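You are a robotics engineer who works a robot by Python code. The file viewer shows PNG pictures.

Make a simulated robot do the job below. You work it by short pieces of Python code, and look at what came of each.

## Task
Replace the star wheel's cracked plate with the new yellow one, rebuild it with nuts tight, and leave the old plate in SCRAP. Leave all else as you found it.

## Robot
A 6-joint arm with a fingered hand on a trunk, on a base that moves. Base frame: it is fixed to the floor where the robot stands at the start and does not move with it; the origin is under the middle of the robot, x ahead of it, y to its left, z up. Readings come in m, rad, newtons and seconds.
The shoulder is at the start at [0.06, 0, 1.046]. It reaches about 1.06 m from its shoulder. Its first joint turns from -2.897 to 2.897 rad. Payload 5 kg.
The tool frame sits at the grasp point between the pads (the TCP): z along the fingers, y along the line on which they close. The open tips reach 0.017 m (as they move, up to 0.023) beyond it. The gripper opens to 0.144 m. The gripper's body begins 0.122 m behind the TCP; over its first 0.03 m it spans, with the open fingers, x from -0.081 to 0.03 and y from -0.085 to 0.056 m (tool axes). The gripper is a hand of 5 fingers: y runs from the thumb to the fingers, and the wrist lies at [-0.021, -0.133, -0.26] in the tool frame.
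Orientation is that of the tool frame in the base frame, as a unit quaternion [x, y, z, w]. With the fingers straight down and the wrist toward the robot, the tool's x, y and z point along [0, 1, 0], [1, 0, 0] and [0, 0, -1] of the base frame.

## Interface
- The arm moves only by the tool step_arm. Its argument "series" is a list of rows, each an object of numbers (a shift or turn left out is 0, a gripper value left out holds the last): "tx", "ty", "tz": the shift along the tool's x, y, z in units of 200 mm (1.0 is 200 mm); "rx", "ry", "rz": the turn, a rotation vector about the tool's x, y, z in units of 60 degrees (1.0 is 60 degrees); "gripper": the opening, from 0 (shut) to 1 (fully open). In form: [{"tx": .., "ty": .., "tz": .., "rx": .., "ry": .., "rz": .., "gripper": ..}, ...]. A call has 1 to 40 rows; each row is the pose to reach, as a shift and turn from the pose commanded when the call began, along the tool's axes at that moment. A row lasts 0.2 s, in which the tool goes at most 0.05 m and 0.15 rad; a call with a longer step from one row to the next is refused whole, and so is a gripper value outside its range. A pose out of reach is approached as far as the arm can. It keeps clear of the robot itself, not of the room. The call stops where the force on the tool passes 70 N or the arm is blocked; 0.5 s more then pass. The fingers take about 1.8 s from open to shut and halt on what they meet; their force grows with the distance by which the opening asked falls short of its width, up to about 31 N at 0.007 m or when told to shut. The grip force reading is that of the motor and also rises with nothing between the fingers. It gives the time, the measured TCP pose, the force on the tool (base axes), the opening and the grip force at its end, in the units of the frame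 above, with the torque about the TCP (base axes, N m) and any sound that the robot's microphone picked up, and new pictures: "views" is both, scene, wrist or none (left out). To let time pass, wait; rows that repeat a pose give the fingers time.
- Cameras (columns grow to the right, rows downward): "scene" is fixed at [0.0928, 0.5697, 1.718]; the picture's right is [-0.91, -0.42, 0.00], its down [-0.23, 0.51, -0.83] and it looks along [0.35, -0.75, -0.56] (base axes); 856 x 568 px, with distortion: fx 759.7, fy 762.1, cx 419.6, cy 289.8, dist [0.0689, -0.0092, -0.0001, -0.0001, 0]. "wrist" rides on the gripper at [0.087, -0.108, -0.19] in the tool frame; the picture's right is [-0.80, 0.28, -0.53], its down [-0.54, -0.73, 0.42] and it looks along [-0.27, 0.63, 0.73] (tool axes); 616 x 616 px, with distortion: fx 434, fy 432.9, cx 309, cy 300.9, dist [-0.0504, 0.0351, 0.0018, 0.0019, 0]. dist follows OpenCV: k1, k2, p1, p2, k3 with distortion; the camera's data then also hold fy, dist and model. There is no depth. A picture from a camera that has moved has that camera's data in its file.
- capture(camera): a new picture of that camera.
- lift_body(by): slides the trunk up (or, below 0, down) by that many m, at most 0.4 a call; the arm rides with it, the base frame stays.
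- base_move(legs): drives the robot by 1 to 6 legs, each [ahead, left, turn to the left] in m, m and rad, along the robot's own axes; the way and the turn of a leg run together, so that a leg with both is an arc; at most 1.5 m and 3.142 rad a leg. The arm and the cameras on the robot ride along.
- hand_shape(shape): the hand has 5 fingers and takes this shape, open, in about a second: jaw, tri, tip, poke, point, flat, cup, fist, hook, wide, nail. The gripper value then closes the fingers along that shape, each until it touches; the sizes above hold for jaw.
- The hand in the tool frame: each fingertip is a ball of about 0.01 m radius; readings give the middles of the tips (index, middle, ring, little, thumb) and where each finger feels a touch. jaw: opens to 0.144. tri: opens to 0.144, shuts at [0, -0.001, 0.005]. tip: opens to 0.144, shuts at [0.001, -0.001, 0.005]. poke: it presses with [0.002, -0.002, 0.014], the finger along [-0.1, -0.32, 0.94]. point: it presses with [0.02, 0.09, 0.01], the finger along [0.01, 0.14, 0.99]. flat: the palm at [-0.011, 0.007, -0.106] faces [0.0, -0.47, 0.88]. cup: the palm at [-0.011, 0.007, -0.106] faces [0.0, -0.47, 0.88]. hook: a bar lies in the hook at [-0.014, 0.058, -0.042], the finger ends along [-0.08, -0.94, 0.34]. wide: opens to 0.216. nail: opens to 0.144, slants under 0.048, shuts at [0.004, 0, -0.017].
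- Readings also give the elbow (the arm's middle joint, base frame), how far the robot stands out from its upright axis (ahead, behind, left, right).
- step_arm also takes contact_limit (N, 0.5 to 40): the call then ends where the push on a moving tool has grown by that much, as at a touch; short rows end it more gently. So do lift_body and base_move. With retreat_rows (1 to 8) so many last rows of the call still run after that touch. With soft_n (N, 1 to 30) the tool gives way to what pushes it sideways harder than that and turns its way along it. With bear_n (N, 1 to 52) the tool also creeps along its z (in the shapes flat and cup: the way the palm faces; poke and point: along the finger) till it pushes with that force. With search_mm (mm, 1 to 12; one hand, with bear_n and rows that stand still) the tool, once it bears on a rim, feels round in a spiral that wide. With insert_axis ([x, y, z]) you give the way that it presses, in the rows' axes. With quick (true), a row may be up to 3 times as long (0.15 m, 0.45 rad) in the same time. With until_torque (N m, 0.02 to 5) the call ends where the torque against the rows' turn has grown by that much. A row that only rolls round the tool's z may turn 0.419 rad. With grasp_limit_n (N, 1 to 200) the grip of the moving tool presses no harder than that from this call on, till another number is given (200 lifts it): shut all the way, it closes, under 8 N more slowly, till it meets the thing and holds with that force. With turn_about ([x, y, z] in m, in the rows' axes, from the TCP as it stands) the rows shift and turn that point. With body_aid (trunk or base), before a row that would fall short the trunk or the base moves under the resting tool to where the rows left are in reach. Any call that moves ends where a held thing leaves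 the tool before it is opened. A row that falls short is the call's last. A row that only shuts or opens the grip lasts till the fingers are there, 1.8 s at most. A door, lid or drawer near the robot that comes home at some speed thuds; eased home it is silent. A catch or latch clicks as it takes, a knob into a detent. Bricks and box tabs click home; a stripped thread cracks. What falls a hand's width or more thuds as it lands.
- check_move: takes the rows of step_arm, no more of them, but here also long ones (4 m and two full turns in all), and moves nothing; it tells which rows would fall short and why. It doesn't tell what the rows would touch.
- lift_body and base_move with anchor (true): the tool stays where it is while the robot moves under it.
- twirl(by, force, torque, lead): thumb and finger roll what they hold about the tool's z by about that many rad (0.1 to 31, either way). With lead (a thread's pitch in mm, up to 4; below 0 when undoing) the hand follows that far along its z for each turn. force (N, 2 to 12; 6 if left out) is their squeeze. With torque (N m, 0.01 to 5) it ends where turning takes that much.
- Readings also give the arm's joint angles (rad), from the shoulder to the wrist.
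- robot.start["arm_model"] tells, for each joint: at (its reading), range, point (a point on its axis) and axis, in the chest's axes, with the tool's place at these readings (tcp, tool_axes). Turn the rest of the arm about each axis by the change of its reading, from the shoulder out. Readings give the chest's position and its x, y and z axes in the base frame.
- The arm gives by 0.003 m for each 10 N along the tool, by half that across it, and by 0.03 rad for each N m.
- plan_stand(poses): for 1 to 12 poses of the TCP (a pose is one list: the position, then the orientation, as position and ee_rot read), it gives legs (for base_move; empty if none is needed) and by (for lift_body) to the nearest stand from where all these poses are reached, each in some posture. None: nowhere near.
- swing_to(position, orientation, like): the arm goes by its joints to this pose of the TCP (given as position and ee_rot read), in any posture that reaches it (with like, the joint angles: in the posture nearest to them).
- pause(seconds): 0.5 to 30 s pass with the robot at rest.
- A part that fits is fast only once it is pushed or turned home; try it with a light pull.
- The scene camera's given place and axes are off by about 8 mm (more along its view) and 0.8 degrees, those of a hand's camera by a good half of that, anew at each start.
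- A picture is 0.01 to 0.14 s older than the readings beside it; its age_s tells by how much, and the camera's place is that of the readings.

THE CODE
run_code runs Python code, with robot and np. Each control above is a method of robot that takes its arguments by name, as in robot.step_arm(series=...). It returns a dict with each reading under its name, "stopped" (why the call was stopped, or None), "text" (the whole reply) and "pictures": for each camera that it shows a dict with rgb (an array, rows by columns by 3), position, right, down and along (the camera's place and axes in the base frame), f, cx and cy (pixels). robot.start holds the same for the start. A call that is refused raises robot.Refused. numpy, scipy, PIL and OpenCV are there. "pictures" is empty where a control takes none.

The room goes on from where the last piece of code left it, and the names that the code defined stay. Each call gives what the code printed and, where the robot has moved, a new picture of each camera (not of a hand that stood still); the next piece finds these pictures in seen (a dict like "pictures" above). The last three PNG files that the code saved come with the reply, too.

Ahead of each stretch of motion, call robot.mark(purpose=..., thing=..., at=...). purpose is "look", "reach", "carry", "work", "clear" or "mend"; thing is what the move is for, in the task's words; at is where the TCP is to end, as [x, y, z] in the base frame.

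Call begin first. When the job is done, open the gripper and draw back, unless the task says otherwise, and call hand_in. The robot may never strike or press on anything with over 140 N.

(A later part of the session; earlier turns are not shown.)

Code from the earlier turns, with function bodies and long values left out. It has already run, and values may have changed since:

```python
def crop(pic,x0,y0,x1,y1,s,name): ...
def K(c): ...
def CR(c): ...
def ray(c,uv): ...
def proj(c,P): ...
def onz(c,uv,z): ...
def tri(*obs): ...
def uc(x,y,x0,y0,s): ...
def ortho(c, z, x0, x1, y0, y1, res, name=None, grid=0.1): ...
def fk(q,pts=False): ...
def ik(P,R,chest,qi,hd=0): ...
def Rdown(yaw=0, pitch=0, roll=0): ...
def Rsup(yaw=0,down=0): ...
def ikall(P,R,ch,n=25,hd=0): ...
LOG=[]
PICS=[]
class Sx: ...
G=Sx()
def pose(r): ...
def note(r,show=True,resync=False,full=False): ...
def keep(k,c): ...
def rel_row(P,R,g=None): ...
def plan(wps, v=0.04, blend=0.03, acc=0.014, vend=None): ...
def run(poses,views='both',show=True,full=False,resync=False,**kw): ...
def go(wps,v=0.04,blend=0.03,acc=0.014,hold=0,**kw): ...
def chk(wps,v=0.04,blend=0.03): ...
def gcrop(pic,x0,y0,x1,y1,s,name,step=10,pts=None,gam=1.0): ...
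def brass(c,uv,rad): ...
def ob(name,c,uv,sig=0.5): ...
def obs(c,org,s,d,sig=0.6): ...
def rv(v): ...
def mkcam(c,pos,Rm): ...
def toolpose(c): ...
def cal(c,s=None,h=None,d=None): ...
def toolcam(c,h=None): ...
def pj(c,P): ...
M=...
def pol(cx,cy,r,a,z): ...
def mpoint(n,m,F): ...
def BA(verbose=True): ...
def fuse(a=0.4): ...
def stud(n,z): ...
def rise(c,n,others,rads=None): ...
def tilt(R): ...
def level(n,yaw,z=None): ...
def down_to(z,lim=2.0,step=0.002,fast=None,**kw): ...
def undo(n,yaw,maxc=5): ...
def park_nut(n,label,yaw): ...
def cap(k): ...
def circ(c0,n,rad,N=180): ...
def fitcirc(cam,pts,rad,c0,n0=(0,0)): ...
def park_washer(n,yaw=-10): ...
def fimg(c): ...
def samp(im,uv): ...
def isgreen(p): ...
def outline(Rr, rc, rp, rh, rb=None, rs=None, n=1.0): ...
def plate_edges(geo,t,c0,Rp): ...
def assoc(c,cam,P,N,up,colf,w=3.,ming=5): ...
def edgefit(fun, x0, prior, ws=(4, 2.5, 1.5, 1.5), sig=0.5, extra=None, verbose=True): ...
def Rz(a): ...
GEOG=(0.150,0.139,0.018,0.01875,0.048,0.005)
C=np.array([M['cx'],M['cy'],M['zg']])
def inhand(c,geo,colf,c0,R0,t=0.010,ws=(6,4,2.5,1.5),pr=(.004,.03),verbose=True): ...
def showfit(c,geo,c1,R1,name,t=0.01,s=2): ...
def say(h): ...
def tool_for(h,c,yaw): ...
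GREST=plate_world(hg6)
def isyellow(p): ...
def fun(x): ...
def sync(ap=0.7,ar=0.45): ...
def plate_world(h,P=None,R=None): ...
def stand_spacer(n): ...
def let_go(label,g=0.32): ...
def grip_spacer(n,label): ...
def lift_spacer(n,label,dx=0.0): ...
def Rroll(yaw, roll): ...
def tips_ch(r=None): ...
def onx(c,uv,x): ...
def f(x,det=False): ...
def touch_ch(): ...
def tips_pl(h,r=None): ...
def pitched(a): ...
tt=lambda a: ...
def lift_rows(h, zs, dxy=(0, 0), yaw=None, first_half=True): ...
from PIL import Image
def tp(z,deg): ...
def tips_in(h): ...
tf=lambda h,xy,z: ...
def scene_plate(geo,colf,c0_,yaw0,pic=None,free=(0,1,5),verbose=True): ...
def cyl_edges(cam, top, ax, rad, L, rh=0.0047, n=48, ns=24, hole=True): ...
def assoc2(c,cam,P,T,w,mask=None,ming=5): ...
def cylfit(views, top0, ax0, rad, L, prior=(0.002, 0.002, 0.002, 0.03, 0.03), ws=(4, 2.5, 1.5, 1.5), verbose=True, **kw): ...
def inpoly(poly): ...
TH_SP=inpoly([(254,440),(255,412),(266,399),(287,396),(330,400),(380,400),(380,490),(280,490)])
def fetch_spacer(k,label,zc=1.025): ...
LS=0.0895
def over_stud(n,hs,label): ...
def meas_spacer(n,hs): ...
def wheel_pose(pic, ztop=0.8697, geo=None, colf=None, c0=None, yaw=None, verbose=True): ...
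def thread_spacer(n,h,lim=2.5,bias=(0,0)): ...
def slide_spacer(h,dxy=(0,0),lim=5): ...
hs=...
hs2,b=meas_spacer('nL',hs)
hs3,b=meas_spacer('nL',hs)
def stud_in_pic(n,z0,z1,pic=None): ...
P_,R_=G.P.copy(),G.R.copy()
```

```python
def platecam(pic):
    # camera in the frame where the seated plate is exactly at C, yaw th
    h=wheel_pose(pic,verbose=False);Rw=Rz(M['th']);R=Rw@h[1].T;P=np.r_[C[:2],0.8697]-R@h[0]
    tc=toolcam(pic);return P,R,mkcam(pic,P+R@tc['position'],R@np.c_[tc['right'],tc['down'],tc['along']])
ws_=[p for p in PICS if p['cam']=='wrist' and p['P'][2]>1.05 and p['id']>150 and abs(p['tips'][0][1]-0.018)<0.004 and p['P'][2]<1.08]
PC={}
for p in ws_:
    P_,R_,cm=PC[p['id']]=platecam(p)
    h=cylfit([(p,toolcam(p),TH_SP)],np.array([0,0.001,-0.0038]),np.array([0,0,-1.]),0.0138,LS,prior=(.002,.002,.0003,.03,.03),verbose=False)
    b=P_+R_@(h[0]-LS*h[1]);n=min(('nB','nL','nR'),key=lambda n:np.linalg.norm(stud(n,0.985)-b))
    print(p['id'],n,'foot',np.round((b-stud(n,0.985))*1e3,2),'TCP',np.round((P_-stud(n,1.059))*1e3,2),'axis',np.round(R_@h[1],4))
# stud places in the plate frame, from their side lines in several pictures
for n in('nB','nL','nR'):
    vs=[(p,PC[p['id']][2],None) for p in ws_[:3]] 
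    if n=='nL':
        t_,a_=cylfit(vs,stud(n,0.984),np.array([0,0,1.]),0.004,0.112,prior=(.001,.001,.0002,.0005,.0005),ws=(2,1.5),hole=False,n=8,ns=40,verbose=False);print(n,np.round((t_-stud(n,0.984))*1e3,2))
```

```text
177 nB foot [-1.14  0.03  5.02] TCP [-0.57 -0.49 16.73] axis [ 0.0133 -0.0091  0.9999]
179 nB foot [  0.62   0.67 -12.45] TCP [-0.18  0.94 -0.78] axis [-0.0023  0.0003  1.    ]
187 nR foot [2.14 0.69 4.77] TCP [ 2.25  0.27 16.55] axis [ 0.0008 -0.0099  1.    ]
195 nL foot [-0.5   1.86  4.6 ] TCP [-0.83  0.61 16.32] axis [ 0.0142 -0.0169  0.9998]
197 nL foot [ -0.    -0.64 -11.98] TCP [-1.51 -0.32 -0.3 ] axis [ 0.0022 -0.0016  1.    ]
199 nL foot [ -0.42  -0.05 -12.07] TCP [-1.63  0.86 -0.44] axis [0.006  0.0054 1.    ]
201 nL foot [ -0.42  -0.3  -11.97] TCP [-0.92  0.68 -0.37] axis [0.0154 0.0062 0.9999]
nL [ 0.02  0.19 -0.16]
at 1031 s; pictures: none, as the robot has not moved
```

```python
def foot_off(n,so=(0,0)):
    p=G.wrist;P_,R_,cm=platecam(p)
    h=cylfit([(p,toolcam(p),TH_SP)],np.array([0,0.001,-0.0038]),np.array([0,0,-1.]),0.0138,LS,prior=(.002,.002,.0003,.03,.03),verbose=False)
    b=P_+R_@(h[0]-LS*h[1])-stud(n,0.985)-np.r_[so,0];print('foot',np.round(b*1e3,2),'axis',np.round(R_@h[1],4));return h,b
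P_,R_=G.P.copy(),G.R.copy()
r=run([(P_+[0,0,0.0035],R_),(P_+[0.0005,0.0005,0.0035],R_)])
h,b=foot_off('nL',(0.00002,0.00019))
if np.linalg.norm(b[:2])<0.0004:
    G.Pa,G.Ra=toolpose(G.wrist);r=slide_spacer(h,(0,0))
```

```text
t1032.0 P [ 0.6465 -0.4726  1.0619] dP(mm) [-0.8  0.3 -0.4] dR(mrad) [ 1.6  1.8 -0.5] F [-0.3, -0.9, -1.5] T [-0.01, -0.02, 0.01] op 0.0163 gf 9.1 stop None
    {'touch': [[0.0084, 0.0111, 0.0062], [-0.006, 0.0134, 0.0053], None, None, [-0.0019, -0.0115, 0.0032]], "joints allow a turn about the tool's z of": [1.92, -2.094]}
foot [ 0.26 -1.11 -9.01] axis [-0.0064  0.0195  0.9998]
at 1032 s; pictures: scene, wrist
```

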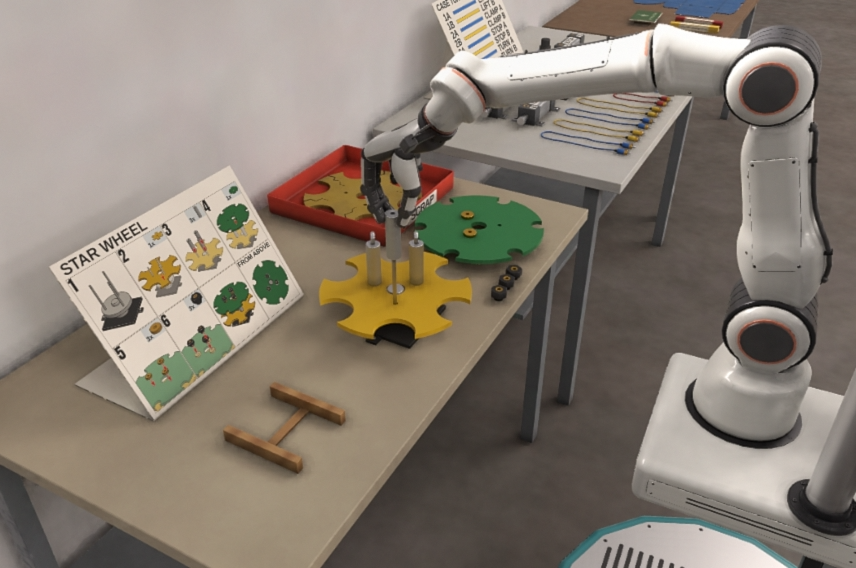

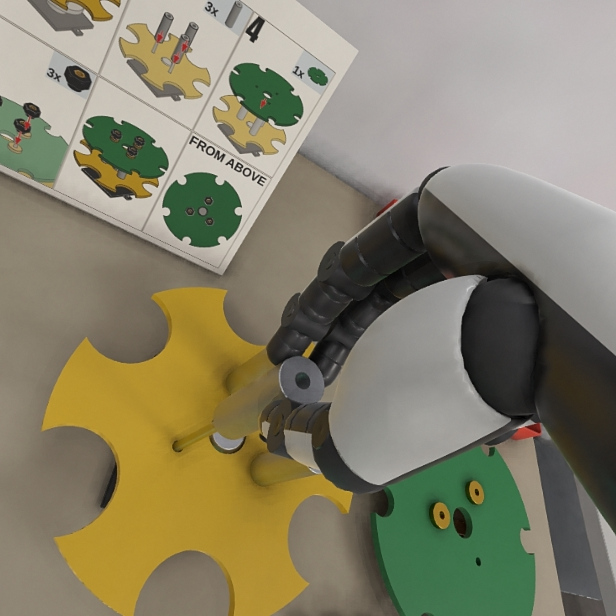

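```python
def recentre(h,b,dz=0.0,gain=1.0):
    P_,R_,cm=platecam(G.wrist);a=R_@h[1];dR=rv(np.cross(a,[0,0,1.]));bt=h[0]-LS*h[1]
    Rc=dR@G.R;Pc=G.P+G.R@bt-Rc@bt-np.r_[b[:2]*gain,-dz]
    return run([(Pc,Rc),(Pc,Rc)])
r=recentre(h,b)
h,b=foot_off('nL',(0.00002,0.00019))
if np.linalg.norm(b[:2])<0.00045:
    G.Pa,G.Ra=toolpose(G.wrist);r=slide_spacer(h,(0,0))
```

```text
t1032.5 P [ 0.6477 -0.4751  1.0616] dP(mm) [ 0.2 -1.6 -0.7] dR(mrad) [ 0.6 -5.6 -0.4] F [-0.1, -0.9, -1.4] T [0.01, 0.02, 0.03] op 0.0163 gf 9.0 stop None
    {'touch': [[0.0083, 0.0126, 0.0062], [-0.0054, 0.0121, 0.005], None, None, [-0.001, -0.0114, 0.0038]], "joints allow a turn about the tool's z of": [1.92, -2.094]}
foot [ 0.96 -0.91 -9.38] axis [-0.005   0.0078  1.    ]
at 1033 s; pictures: scene, wrist
```

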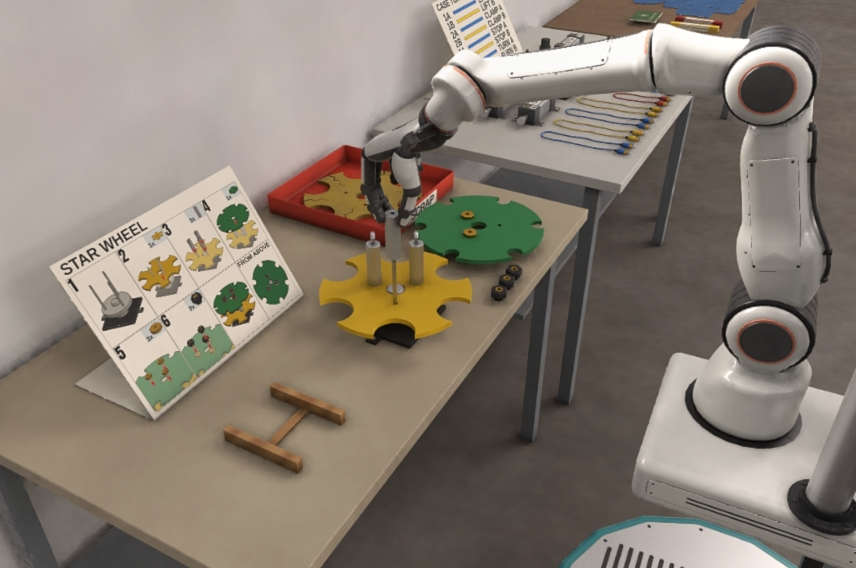

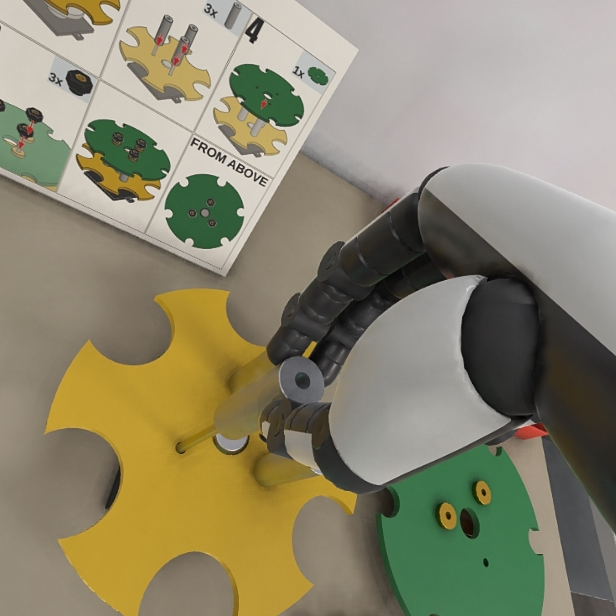

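```python
ids=[p['id'] for p in PICS if p['cam']=='wrist' and p['id']>=195]
for i in ids:
    p=PICS[i];s_=PICS[i-1] if PICS[i-1]['cam']=='scene' else PICS[i+1]
    P_,R_,cm=platecam(p)
    h_=cylfit([(p,toolcam(p),TH_SP)],np.array([0,0.001,-0.0038]),np.array([0,0,-1.]),0.0138,LS,prior=(.002,.002,.003,.03,.03),verbose=False)
    t0,a0=P_+R_@h_[0],R_@h_[1]
    t_,a_=cylfit([(p,cm,TH_SP),(s_,cal(s_),None)],t0,a0,0.0138,LS,prior=(.002,.002,.002,.03,.03),ws=(2,1.5,1.5),verbose=False)
    print(i,s_['id'],'hand z',round(h_[0][2]*1e3,2),'wrist foot',np.round((t0-LS*a0-stud('nL',0.985))*1e3,2),'both',np.round((t_-LS*a_-stud('nL',0.985))*1e3,2),'in-hand z',np.round((R_.T@(t_-P_))*1e3,2),'axis',np.round(a_,4))
P_,_,_=cyl_edges(toolcam(G.wrist),*h,0.0138,LS)
gcrop(G.wrist,190,340,340,460,8,'w.png',pts=pj(toolcam(G.wrist),P_))
```

```text
195 194 hand z -3.07 wrist foot [-0.32  1.64  3.92] both [-0.85  2.3   5.97] in-hand z [ 0.82  0.67 -5.14] axis [ 0.0097 -0.0118  0.9999]
197 196 hand z -3.66 wrist foot [  0.03  -0.68 -12.1 ] both [ -0.43  -0.1  -10.44] in-hand z [ 0.69  0.76 -5.36] axis [-0.0027  0.004   1.    ]
199 198 hand z -4.24 wrist foot [ -0.53   0.09 -11.67] both [ -0.86   0.51 -10.47] in-hand z [ 0.72  0.72 -5.47] axis [0.0004 0.0108 0.9999]
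201 200 hand z -4.38 wrist foot [ -0.56  -0.11 -11.45] both [ -0.81   0.22 -10.51] in-hand z [ 0.71  0.96 -5.34] axis [0.0104 0.0112 0.9999]
203 202 hand z -3.48 wrist foot [ 0.36 -1.03 -9.3 ] both [-0.01 -0.59 -7.8 ] in-hand z [ 0.66  0.01 -4.99] axis [-0.0109  0.0248  0.9996]
205 204 hand z -3.39 wrist foot [ 1.08 -0.85 -9.76] both [ 0.68 -0.33 -8.22] in-hand z [ 0.67  0.03 -4.94] axis [-0.0093  0.0117  0.9999]
at 1033 s; pictures: w.png
```

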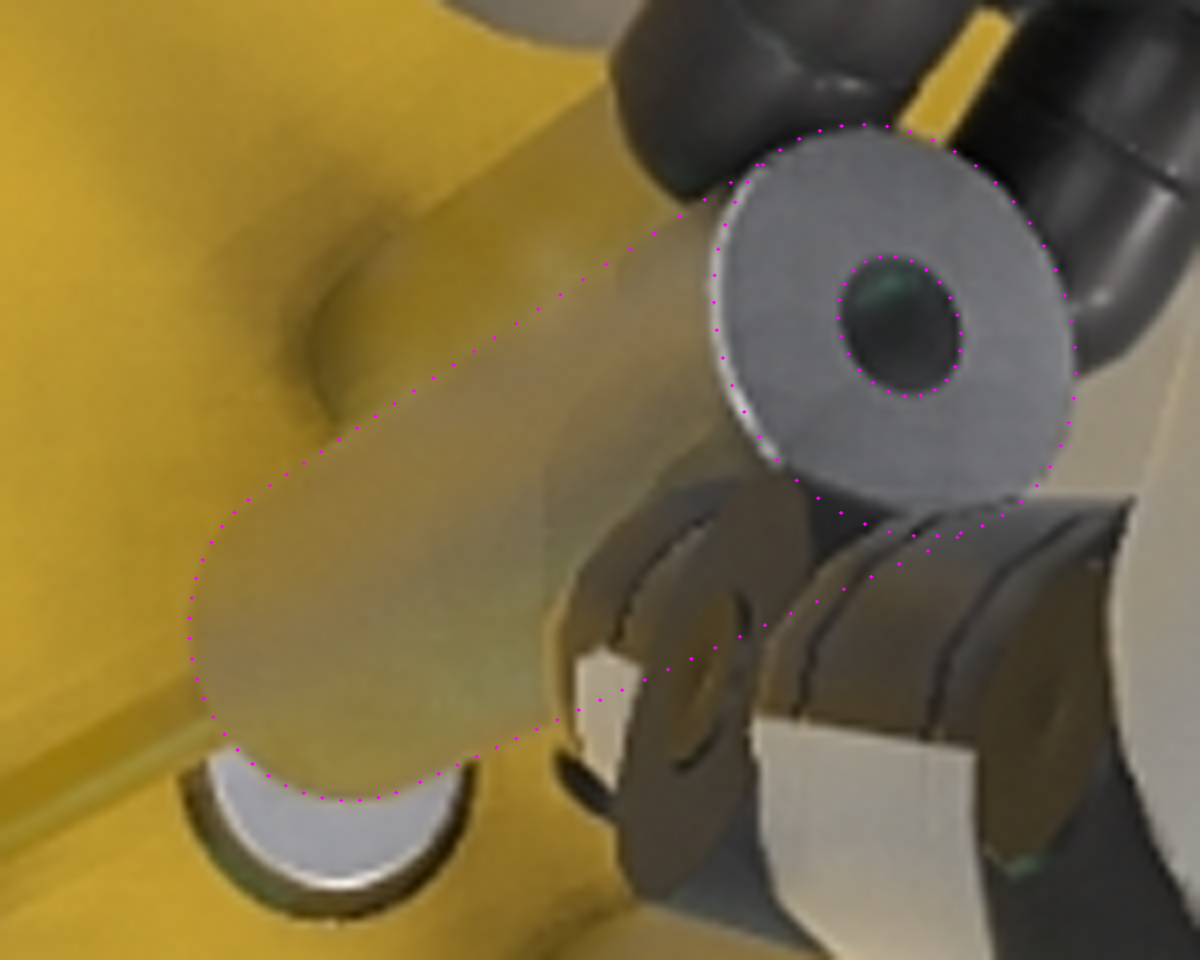

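```python
def foot2(n,ctr):
    p,s_=G.wrist,G.scene;P_,R_,cm=platecam(p)
    h_=cylfit([(p,toolcam(p),TH_SP)],np.array([0,0.001,-0.0038]),np.array([0,0,-1.]),0.0138,LS,prior=(.002,.002,.003,.03,.03),verbose=False)
    t_,a_=cylfit([(p,cm,TH_SP),(s_,cal(s_),None)],P_+R_@h_[0],R_@h_[1],0.0138,LS,prior=(.002,.002,.002,.03,.03),ws=(2,1.5,1.5),verbose=False)
    b=t_-LS*a_-stud(n,0.985)-np.r_[ctr,0.0015];print('foot',np.round(b*1e3,2),'axis',np.round(a_,4));return h_,b
P_,R_=G.P+[-0.0008,0.0010,0],G.R.copy()
r=run([(P_,R_),(P_,R_)])
h,b=foot2('nL',(0.0001,0.0004))
if np.linalg.norm(b[:2])<0.0005:
    G.Pa,G.Ra=toolpose(G.wrist);r=slide_spacer(h,(0,0))
```

```text
t1033.1 P [ 0.6451 -0.4733  1.0624] dP(mm) [-1.6 -0.8  0.1] dR(mrad) [ 0.6 -5.6 -0.4] F [0.3, -0.7, -1.5] T [0.0, 0.0, -0.01] op 0.0163 gf 8.9 stop None
    {'touch': [[0.0078, 0.0117, 0.0054], [-0.0058, 0.0125, 0.0053], None, None, [-0.001, -0.0126, 0.0033]], "joints allow a turn about the tool's z of": [1.92, -2.094]}
foot [ 0.28  0.93 -8.7 ] axis [-0.0098  0.013   0.9999]
at 1033 s; pictures: scene, wrist
```

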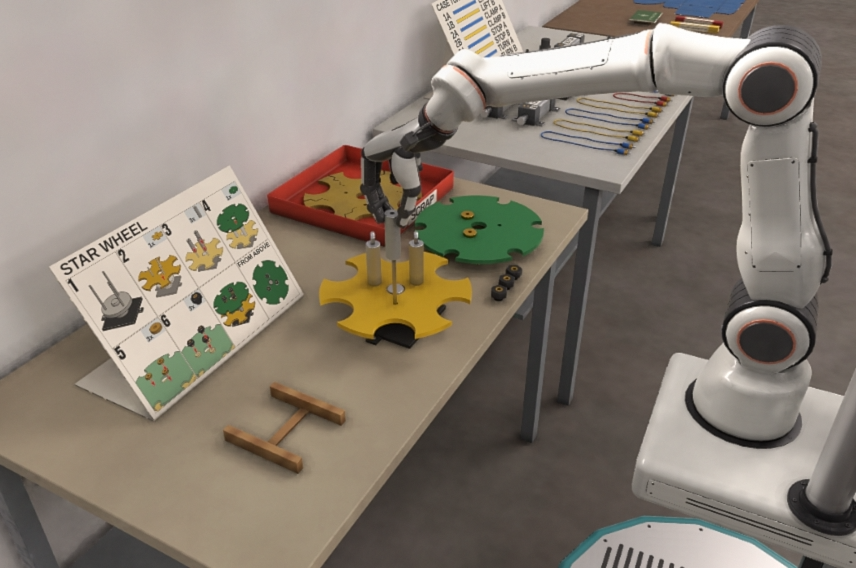

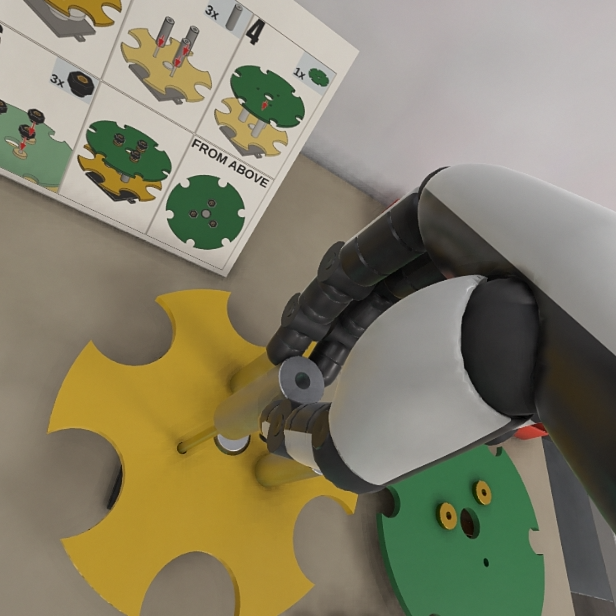

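```python
G.Pa,G.Ra=toolpose(G.wrist)
zf=(G.Pa+G.Ra@(h[0]-LS*h[1]))[2]
P_,R_=G.P+[-0.00025,-0.00075,0],G.R.copy()
zs=[zf-0.0005,zf-0.002,zf-0.004,zf-0.007]+list(np.arange(zf-0.012,0.8755,-0.005))+[0.873,0.8712,0.8697,0.8684,0.867]
r=run([(P_+[0,0,z-zf],R_) for z in zs],contact_limit=5);sync()
print('foot z',np.round((G.Pa+G.Ra@(h[0]-LS*h[1]))[2],4))
```

```text
t1039.3 P [ 0.6472 -0.4734  0.9548] dP(mm) [0. 0. 0.] dR(mrad) [0. 0. 0.] F [0.2, 0.3, -0.4] T [0.0, -0.02, -0.02] op 0.0166 gf 8.5 stop stopped in row 27: the force on the tool changed by as much as was asked; the commanded pose now lies on the row's line, as far along as the tool got
    {'touch': [[0.0071, 0.0116, 0.0057], [-0.006, 0.0129, 0.0049], None, None, [-0.0004, -0.0121, 0.0042]], "joints allow a turn about the tool's z of": [2.269, 0.0], 'stopped in row 27': "the force on the tool changed by as much as was asked; the commanded pose now lies on the row's line, as far along as the tool got"}
foot z 0.869
at 1039 s; pictures: scene, wrist
```

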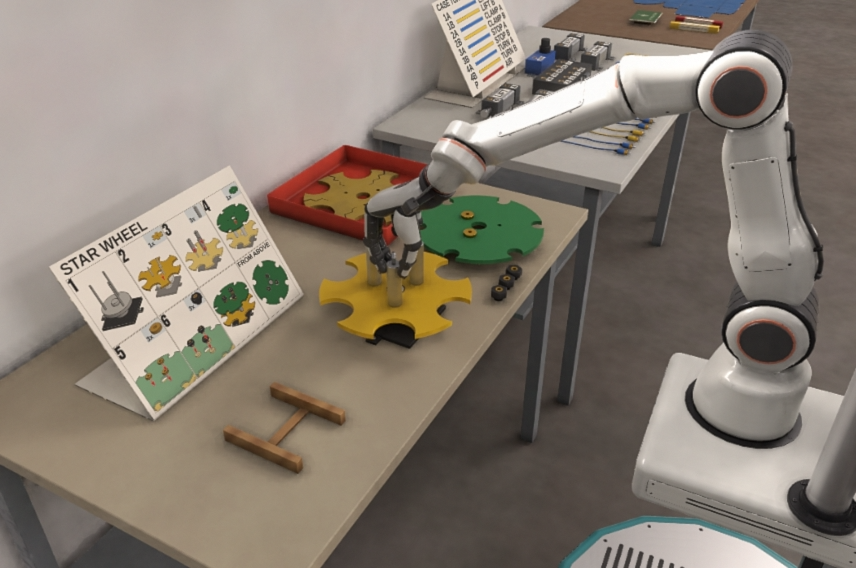

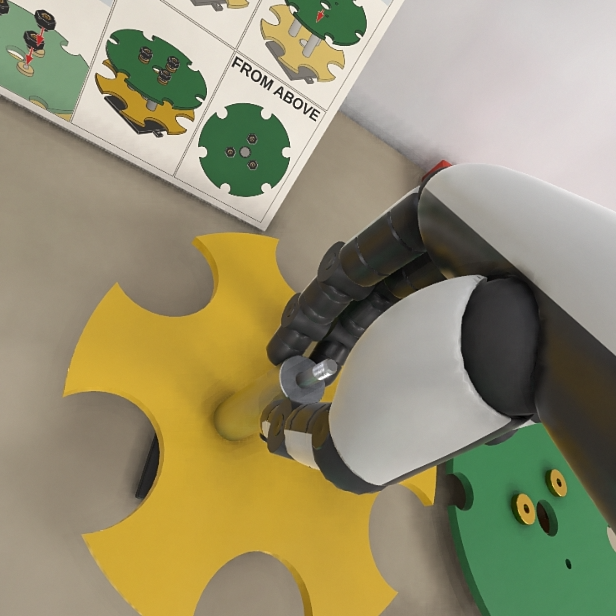

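```python
for i in range(40,55):
    l=LOG[i];print(i,l['clock'],l['position'],l['ft_force'],l['opening'],l['grip_force'],l.get('touch'),(l.get('stopped') or '')[:18])
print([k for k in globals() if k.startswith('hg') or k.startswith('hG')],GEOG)
for k in sorted(k for k in globals() if k.startswith('hg')):
    v=globals()[k]
    try: print(k,np.round(v[0]*1e3,2),np.round(v[1][:,2],4),np.round(np.degrees(np.arctan2(v[1][0,0],v[1][1,0])),2))
    except Exception as e: pass
gp=[p for p in PICS if p['cam']=='wrist' and abs(p['P'][1]+0.949)<0.004 and p['P'][2]<0.9]
print([(p['id'],p['P']) for p in gp])
p=gp[-1];Image.fromarray(p['rgb']).resize((1232,1232),Image.LANCZOS).save('w.png')
```

```text
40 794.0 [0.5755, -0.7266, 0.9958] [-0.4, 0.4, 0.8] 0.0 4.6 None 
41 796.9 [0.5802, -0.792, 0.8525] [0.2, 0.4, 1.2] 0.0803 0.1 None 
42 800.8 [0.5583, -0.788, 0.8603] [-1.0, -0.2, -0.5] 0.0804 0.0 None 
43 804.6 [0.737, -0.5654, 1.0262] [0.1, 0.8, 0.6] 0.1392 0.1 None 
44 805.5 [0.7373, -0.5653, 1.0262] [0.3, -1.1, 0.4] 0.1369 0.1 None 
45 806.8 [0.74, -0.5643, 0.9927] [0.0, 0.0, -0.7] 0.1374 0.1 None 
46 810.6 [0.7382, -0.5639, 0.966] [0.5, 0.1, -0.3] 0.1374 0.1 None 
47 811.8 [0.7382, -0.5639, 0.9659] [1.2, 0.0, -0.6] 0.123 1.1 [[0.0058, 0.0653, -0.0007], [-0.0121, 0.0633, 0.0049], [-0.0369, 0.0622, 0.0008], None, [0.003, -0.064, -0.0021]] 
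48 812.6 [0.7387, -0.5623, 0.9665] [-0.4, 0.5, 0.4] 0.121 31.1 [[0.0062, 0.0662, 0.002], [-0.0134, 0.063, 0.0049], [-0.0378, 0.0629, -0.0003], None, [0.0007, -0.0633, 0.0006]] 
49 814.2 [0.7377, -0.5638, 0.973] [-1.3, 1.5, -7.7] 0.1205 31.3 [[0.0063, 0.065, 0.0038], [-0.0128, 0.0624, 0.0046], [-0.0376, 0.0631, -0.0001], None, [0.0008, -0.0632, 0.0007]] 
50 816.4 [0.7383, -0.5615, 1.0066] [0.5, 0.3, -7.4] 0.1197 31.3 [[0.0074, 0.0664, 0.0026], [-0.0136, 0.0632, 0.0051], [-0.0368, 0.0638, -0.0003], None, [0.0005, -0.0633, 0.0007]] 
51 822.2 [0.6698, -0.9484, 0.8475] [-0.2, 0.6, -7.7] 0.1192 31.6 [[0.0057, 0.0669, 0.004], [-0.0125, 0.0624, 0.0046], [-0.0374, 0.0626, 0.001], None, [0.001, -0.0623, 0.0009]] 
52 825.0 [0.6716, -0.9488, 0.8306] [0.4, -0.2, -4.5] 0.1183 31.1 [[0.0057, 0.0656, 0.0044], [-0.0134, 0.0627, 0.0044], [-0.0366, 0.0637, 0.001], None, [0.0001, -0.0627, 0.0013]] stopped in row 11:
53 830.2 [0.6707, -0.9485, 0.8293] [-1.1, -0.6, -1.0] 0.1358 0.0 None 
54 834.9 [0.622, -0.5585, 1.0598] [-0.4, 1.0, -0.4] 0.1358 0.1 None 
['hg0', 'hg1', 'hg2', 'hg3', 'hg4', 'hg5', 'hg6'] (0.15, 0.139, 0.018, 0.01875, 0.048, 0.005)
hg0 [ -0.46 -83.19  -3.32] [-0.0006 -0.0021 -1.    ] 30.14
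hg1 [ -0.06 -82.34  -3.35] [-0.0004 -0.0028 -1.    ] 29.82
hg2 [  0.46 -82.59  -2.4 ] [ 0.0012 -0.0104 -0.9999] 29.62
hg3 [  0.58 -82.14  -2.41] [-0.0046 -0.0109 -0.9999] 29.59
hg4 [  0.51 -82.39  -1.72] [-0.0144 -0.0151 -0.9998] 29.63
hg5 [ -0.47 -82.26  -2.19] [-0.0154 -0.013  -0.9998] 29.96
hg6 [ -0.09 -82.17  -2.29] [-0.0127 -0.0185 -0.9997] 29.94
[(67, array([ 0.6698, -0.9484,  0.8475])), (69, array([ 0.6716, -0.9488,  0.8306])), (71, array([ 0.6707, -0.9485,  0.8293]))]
at 1039 s; pictures: w.png
```

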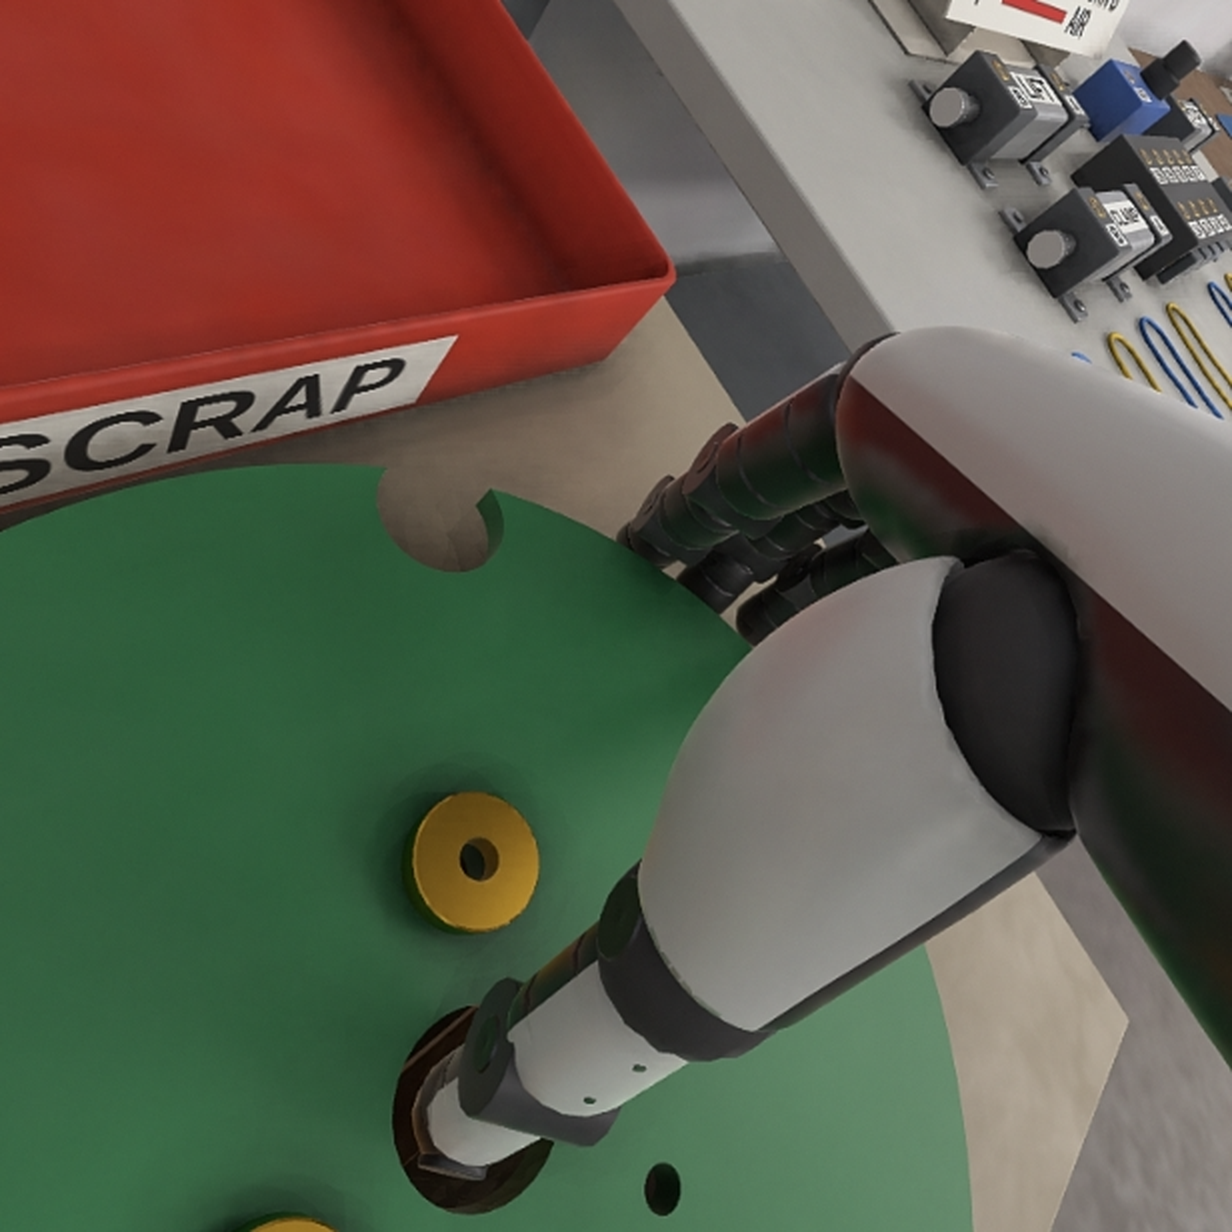

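```python
let_go('third spacer');sync()
YG=np.degrees(np.arctan2(GREST[1][1,0],GREST[1][0,0]))-30.0
RGp=Rdown(YG);PG=GREST[0]-RGp@np.array([0,-0.083,-0.0035])
robot.mark(purpose='reach',thing='green plate',at=[float(v) for v in PG])
P0=G.P.copy()
wps=[(np.r_[P0[:2],1.005],G.R,0.32),(np.r_[P0[:2],1.04],G.R,0.32),(np.r_[PG[:2]+[0,0.1],1.0],RGp,0.95),(PG+[0,0,0.08],RGp,1.0),(PG+[0,0,0.04],RGp,1.0)]
chk(wps)
r=go(wps,v=0.045,blend=0.05,views=None)
r=robot.hand_shape(shape='jaw');note(r);G.g=1.0
cap('wrist');sync()
hg7=inhand(G.wrist,GEOG[:4],isgreen,G.Ra.T@(GREST[0]-G.Pa),G.Ra.T@GREST[1]);say(hg7)
showfit(G.wrist,GEOG,*hg7,'w.png')
```

```text
t1041.2 P [ 0.6473 -0.4735  0.9548] dP(mm) [ 0.1  0.1 -0.2] dR(mrad) [ 0.3 -0.9 -1.4] F [0.3, 0.6, -0.7] T [-0.02, 0.02, 0.02] op 0.0443 gf 0.0 stop None
    {'mean force': [-0.02, -0.16, 0.32], "joints allow a turn about the tool's z of": [2.269, 0.0]}
every row is in reach
fingertips at the last pose, as now bent (base frame): [[0.696, -0.974, 0.863], [0.675, -0.985, 0.864], [0.635, -0.957, 0.948], [0.62, -0.963, 0.957], [0.655, -0.918, 0.864]]
t1045.9 P [ 0.6708 -0.9504  0.8709] dP(mm) [-0.2 -0.   0.5] dR(mrad) [0.  0.  6.5] F [-0.6, 0.4, -0.5] T [0.01, 0.0, -0.05] op 0.1375 gf 0.0 stop None
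    {"joints allow a turn about the tool's z of": [0.698, -1.222]}
t1046.9 P [ 0.6708 -0.9506  0.8706] dP(mm) [-0.2 -0.2  0.2] dR(mrad) [1.9 0.5 6.5] F [0.2, -0.6, -0.3] T [0.01, 0.01, 0.02] op 0.1375 gf 0.1 stop None
n [87] rms 0.164
in hand centre [  0.33 -83.52  35.75] normal [-0.0029 -0.0011 -1.    ] yaw 29.49 sd [0.08 0.06 0.2  1.83 1.17 1.07]
plate centre [ 0.6335 -0.8757  0.8345] normal [-0.0016 -0.0017  1.    ] yaw -33.66 off axis mm [ -35.75 -358.31]
at 1047 s; pictures: scene, wrist, w.png
```

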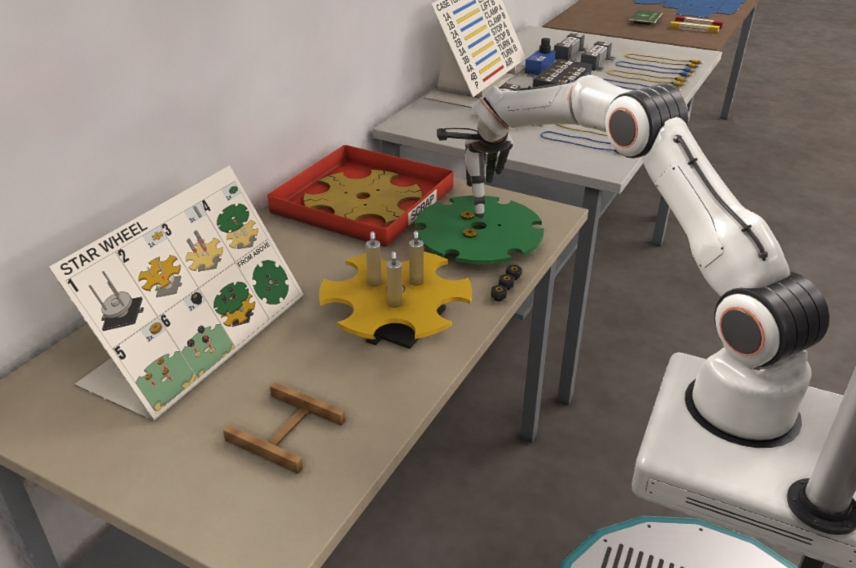

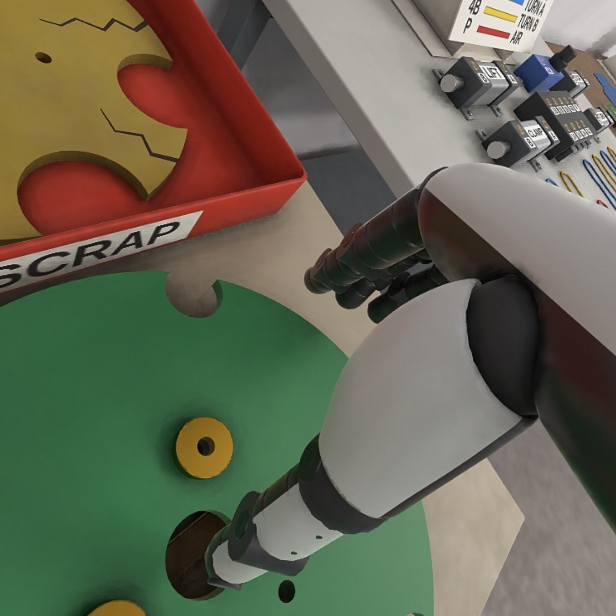

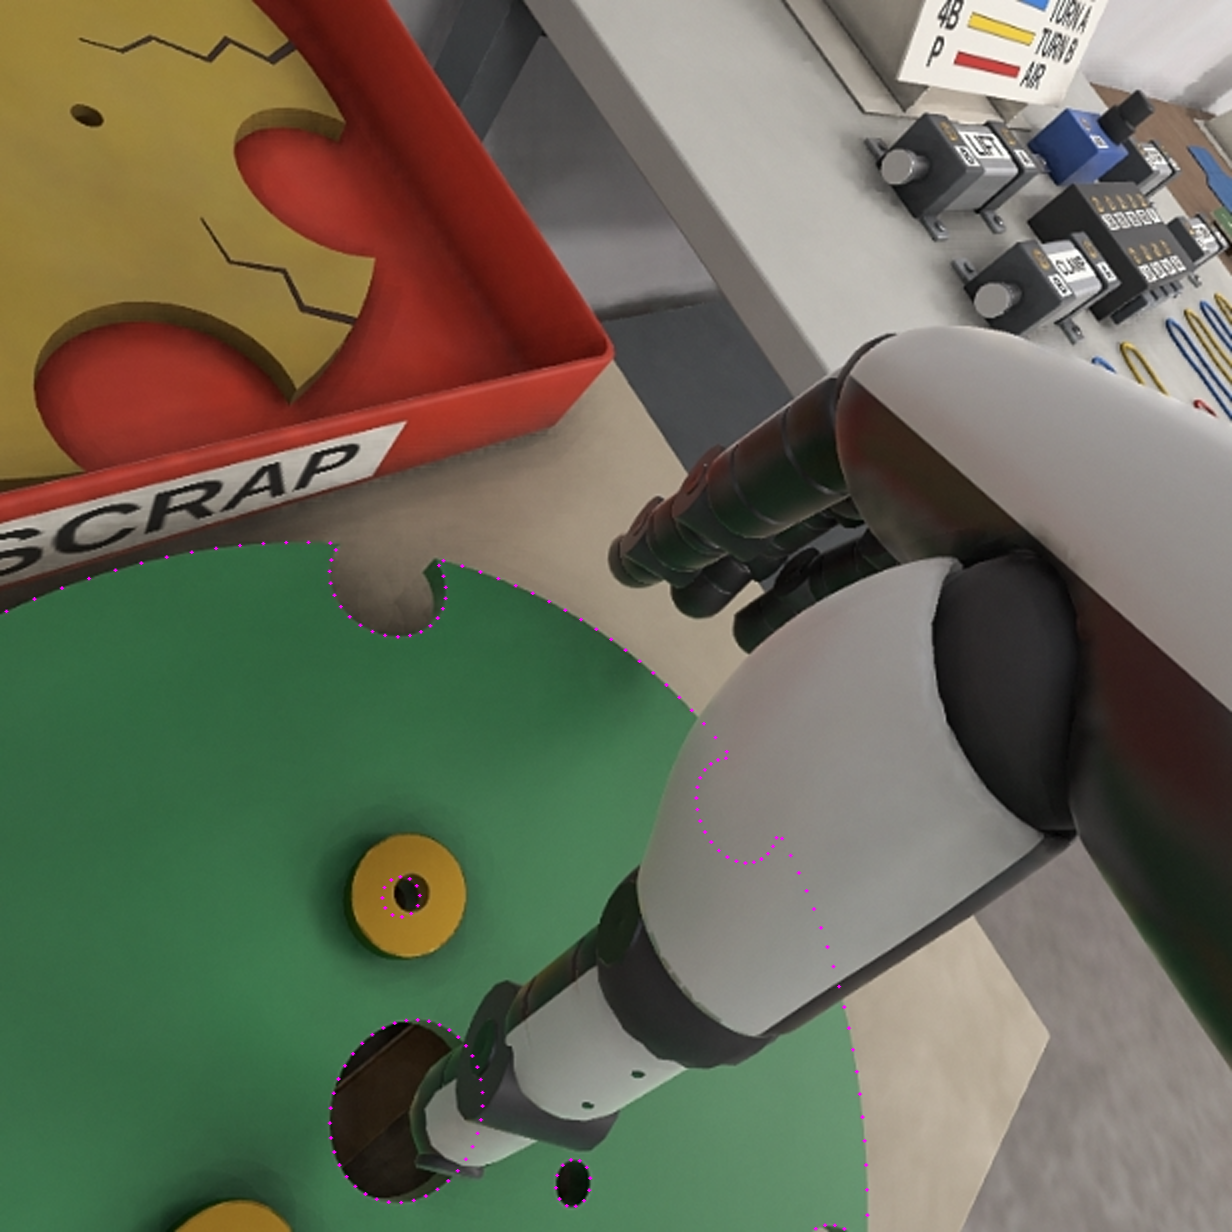

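```python
def washers_on(pic,h,verbose=True,names=('nB','nL')):
    out={}
    for n in names:
        k={'nB':0,'nL':1,'nR':2}[n];loc=0.048*np.array([np.cos(k*2*np.pi/3),np.sin(k*2*np.pi/3),0])
        t0=h[0]+h[1]@(loc+[0,0,0.006])
        u=pj(toolcam(pic),t0)[0]
        if not(0<u[0]<616 and 0<u[1]<640): continue
        t_,a_=cylfit([(pic,toolcam(pic),None)],t0,h[1][:,2],0.0149,0.006,prior=(.002,.002,.00005,.001,.001),ws=(3,2,1.5),ns=0,verbose=False)
        out[n]=h[1].T@(t_-t0)
        if verbose: print(pic['id'],n,'washer off hole (plate axes) mm',np.round(out[n]*1e3,2),'px',np.round(u))
    return out
washers_on(G.wrist,hg7)
for i in (177,187,195,207):
    p=PICS[i];P_,R_=toolpose(p)
    h=inhand(p,GEOG[:4],isgreen,R_.T@(GREST[0]-P_),R_.T@GREST[1],pr=(.002,.004),verbose=False);washers_on(p,h)
```

```text
210 nB washer off hole (plate axes) mm [-0.21 -0.3   0.  ] px [204. 446.]
177 nB washer off hole (plate axes) mm [ 0.88 -1.46  0.  ] px [455. 545.]
177 nL washer off hole (plate axes) mm [ 0.36 -1.26  0.  ] px [413. 575.]
187 nB washer off hole (plate axes) mm [ 0.85 -1.14  0.  ] px [431. 480.]
187 nL washer off hole (plate axes) mm [ 0.62 -0.96  0.  ] px [388. 503.]
195 nB washer off hole (plate axes) mm [ 0.96 -1.46 -0.  ] px [474. 491.]
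195 nL washer off hole (plate axes) mm [ 0.55 -1.07  0.  ] px [439. 513.]
207 nB washer off hole (plate axes) mm [ 1.11 -1.4   0.  ] px [482. 492.]
207 nL washer off hole (plate axes) mm [ 0.73 -1.28 -0.  ] px [447. 515.]
at 1047 s; pictures: none, as the robot has not moved
```

```python
Pa_=G.P.copy();dt=np.array([0.0002,-0.0004,0.0394]);d_=G.R@dt;Rn=G.R.copy()
ps=[(Pa_+d_*[min(1,3*a),min(1,3*a),a],Rn) for a in (0.12,0.25,0.38,0.5,0.62,0.73,0.83,0.92,1.0)]
r=run(ps,contact_limit=3);sync()
hg8=inhand(G.wrist,GEOG[:4],isgreen,hg7[0]-dt,hg7[1]);say(hg8)
if not r['stopped'] and -0.0048<hg8[0][2]<-0.0022:
    P_,R_=G.P.copy(),G.R.copy()
    r=run([(P_,R_,0.92),(P_,R_,0.86),(P_,R_,0.0),(P_,R_),(P_,R_),(P_,R_)],grasp_limit_n=200);sync()
    hg9=inhand(G.wrist,GEOG[:4],isgreen,*hg8);say(hg9);tips_in(hg9)
```

```text
t1051.6 P [ 0.6703 -0.9488  0.8296] dP(mm) [-0.7  1.1 -1.2] dR(mrad) [0.4 3.7 1.4] F [0.3, -0.5, -1.2] T [-0.02, -0.01, -0.02] op 0.138 gf 0.1 stop None
    {"joints allow a turn about the tool's z of": [0.698, -0.349]}
n [71] rms 0.147
in hand centre [  0.59 -82.    -4.78] normal [-0.0046 -0.004  -1.    ] yaw 29.61 sd [0.13 0.06 0.32 2.23 3.02 1.49]
plate centre [ 0.6341 -0.8762  0.8342] normal [-0.0018  0.0004  1.    ] yaw -33.62 off axis mm [ -35.15 -358.82]
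t1053.3 P [ 0.6701 -0.9487  0.8299] dP(mm) [-0.5  1.1  0.2] dR(mrad) [0.2 2.1 2.3] F [-0.4, 1.4, -0.6] T [-0.01, 0.04, 0.07] op 0.1243 gf 31.1 stop None
    {'mean force': [-0.13, 0.64, 0.17], 'touch': [[0.0072, 0.0668, -0.0008], [-0.0124, 0.0645, 0.0041], [-0.0376, 0.0637, 0.0014], None, [0.0002, -0.0627, 0.0004]], "joints allow a turn about the tool's z of": [0.698, -0.349]}
n [70] rms 0.147
in hand centre [  0.85 -81.04  -4.46] normal [-0.0048 -0.0055 -1.    ] yaw 29.27 sd [0.14 0.06 0.32 2.26 3.12 1.5 ]
plate centre [ 0.6345 -0.8769  0.8342] normal [-0.002   0.0014  1.    ] yaw -33.85 off axis mm [ -34.71 -359.54]
I [  8.2 155.  -11.8] [  6.3 147.8  -4.5]
M [-17.  152.7 -11.8] [-13.3 145.5  -9.3]
R [-39.5 152.6  -6.8] [-38.5 144.7  -6.5]
L [-61.8 149.9  16. ] None
T [ -0.2  12.4 -10. ] [-0.7 18.3 -5. ]
at 1053 s; pictures: scene, wrist
```

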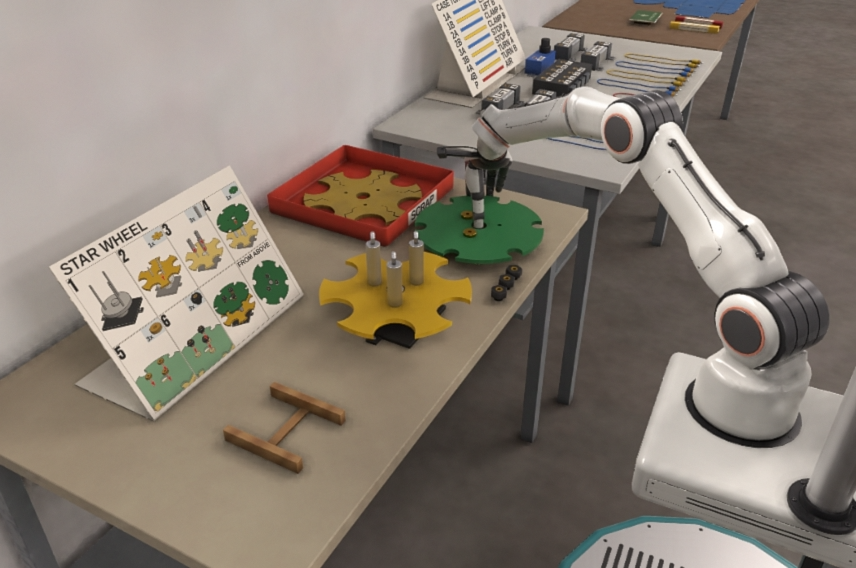

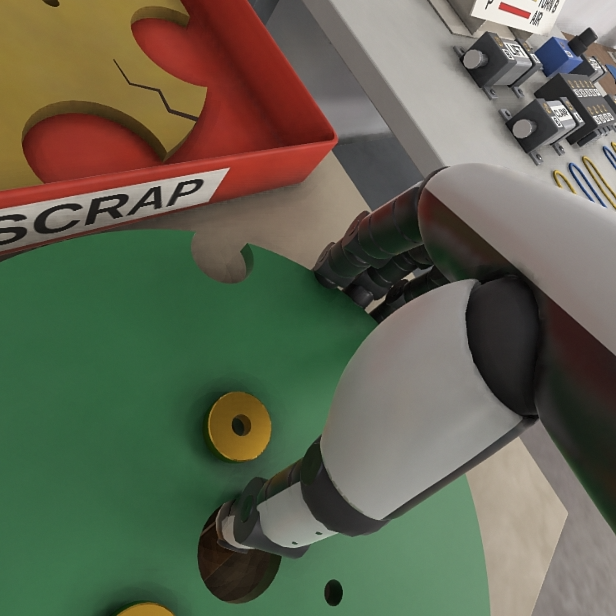

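```python
robot.mark(purpose='carry',thing='green plate',at=[float(v) for v in tool_for(hg9,[C[0],C[1],0.9698],M['th'])[0]])
P_,R_=G.P.copy(),G.R.copy()
r=run([(P_+[0,0,z],R_) for z in (0.002,0.005,0.010,0.016,0.021,0.025)]);sync()
hg10=inhand(G.wrist,GEOG[:4],isgreen,*hg9);say(hg10);tips_in(hg10);washers_on(G.wrist,hg10)
```

```text
t1055.0 P [ 0.6719 -0.9481  0.8527] dP(mm) [ 1.4  1.5 -1.9] dR(mrad) [1.9 1.5 0.8] F [-0.8, 0.7, -7.1] T [-0.48, -0.21, -0.03] op 0.1243 gf 31.3 stop None
    {'touch': [[0.0068, 0.0667, 0.0001], [-0.0128, 0.0654, 0.0036], [-0.0382, 0.0642, 0.0011], None, [0.0011, -0.0621, 0.0007]], "joints allow a turn about the tool's z of": [0.698, -1.222]}
n [65] rms 0.209
in hand centre [  1.06 -80.93  -3.73] normal [-0.0084 -0.011  -0.9999] yaw 29.14 sd [0.16 0.06 0.36 2.54 3.49 1.62]
plate centre [ 0.6361 -0.8764  0.8579] normal [-0.0066  0.0036  1.    ] yaw -33.98 off axis mm [ -33.12 -358.98]
I [  7.9 154.8 -11.9] [  5.7 147.6  -5.5]
M [-17.3 152.5 -11.9] [-13.9 146.2  -8.8]
R [-39.7 152.5  -6.8] [-39.3 145.1  -6.1]
L [-61.9 149.9  16.1] None
T [-0.4 12.2 -9.4] [-0.  18.8 -4.6]
216 nB washer off hole (plate axes) mm [-0.05 -0.41  0.01] px [239. 425.]
at 1055 s; pictures: scene, wrist
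```

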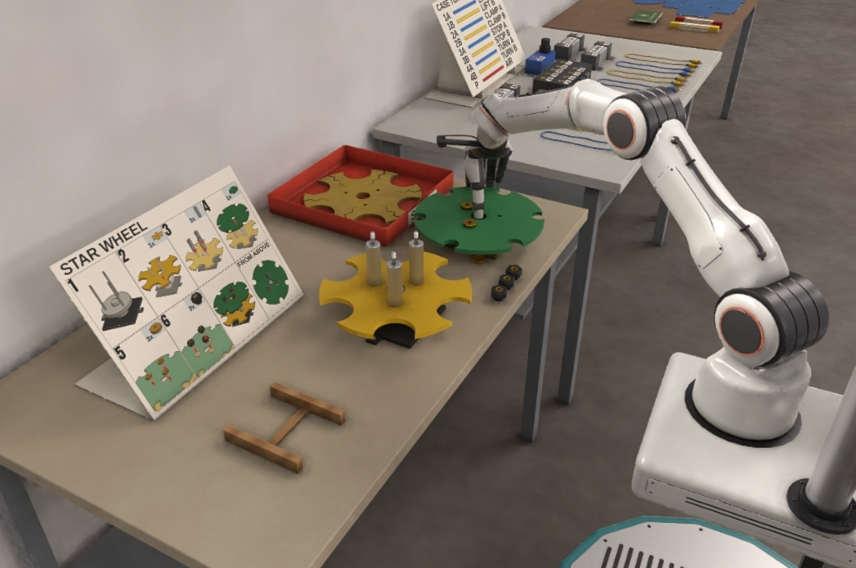

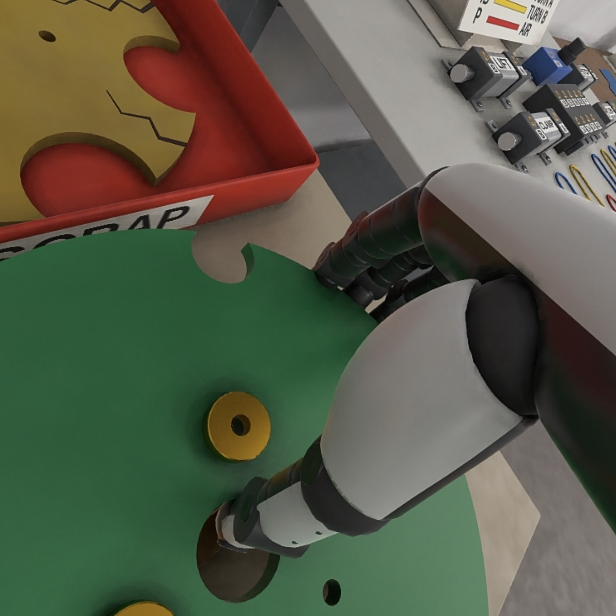

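```python
y0=np.radians(-33.9)
wps=[tool_for(hg10,[0.636,-0.874,0.93],y0),tool_for(hg10,[0.646,-0.76,1.024],y0+0.35*(M['th']-y0)),tool_for(hg10,[C[0],C[1],1.021],M['th']),tool_for(hg10,[C[0],C[1],1.002],M['th'])]
r=go(wps,v=0.028,acc=0.006,blend=0.045,hold=1);sync()
hg11=inhand(G.wrist,GEOG[:4],isgreen,*hg10);say(hg11);tips_in(hg11);washers_on(G.wrist,hg11)
cs,ys=scene_plate(GEOG[:4],isgreen,np.r_[C[:2],plate_world(hg11)[0][2]],M['th'],free=(0,1,3,4,5))
```

```text
t1060.6 P [ 0.738  -0.5633  0.9979] dP(mm) [ 1.6 -0.8  0.5] dR(mrad) [ 1.5 -2.1 -7.9] F [0.3, -0.6, -7.1] T [-0.33, -0.43, -0.04] op 0.1243 gf 31.0 stop None
    {'touch': [[0.0073, 0.0669, -0.0003], [-0.0128, 0.0648, 0.0047], [-0.0375, 0.0652, 0.0011], None, [0.0003, -0.0614, 0.0003]], "joints allow a turn about the tool's z of": [1.222, -1.745]}
n [83] rms 0.16
in hand centre [  0.6  -80.79  -3.47] normal [-0.004  -0.014  -0.9999] yaw 29.41 sd [0.08 0.06 0.16 1.8  0.78 0.97]
plate centre [ 0.6702 -0.5181  1.0027] normal [-0.0013  0.0039  1.    ] yaw -4.09 off axis mm [ 0.97 -0.71]
I [  8.5 154.6 -12.1] [  6.7 147.6  -5.3]
M [-16.7 152.3 -12.1] [-13.4 145.4 -10.2]
R [-39.2 152.3  -7.1] [-38.1 145.9  -6.5]
L [-61.5 149.8  15.7] None
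T [-1.2 12.  -8.5] [-0.3 19.3 -4. ]
218 nB washer off hole (plate axes) mm [-0.15 -0.38  0.02] px [239. 425.]
n [265] rms 0.221
scene: centre [ 0.6713 -0.5189  1.0027] off mm [ 2.08 -1.51] yaw -3.94 tilt [-0.002 -0.003] sd [0.16 0.16 0.   1.02 1.29 2.08]
at 1061 s; pictures: scene, wrist
```

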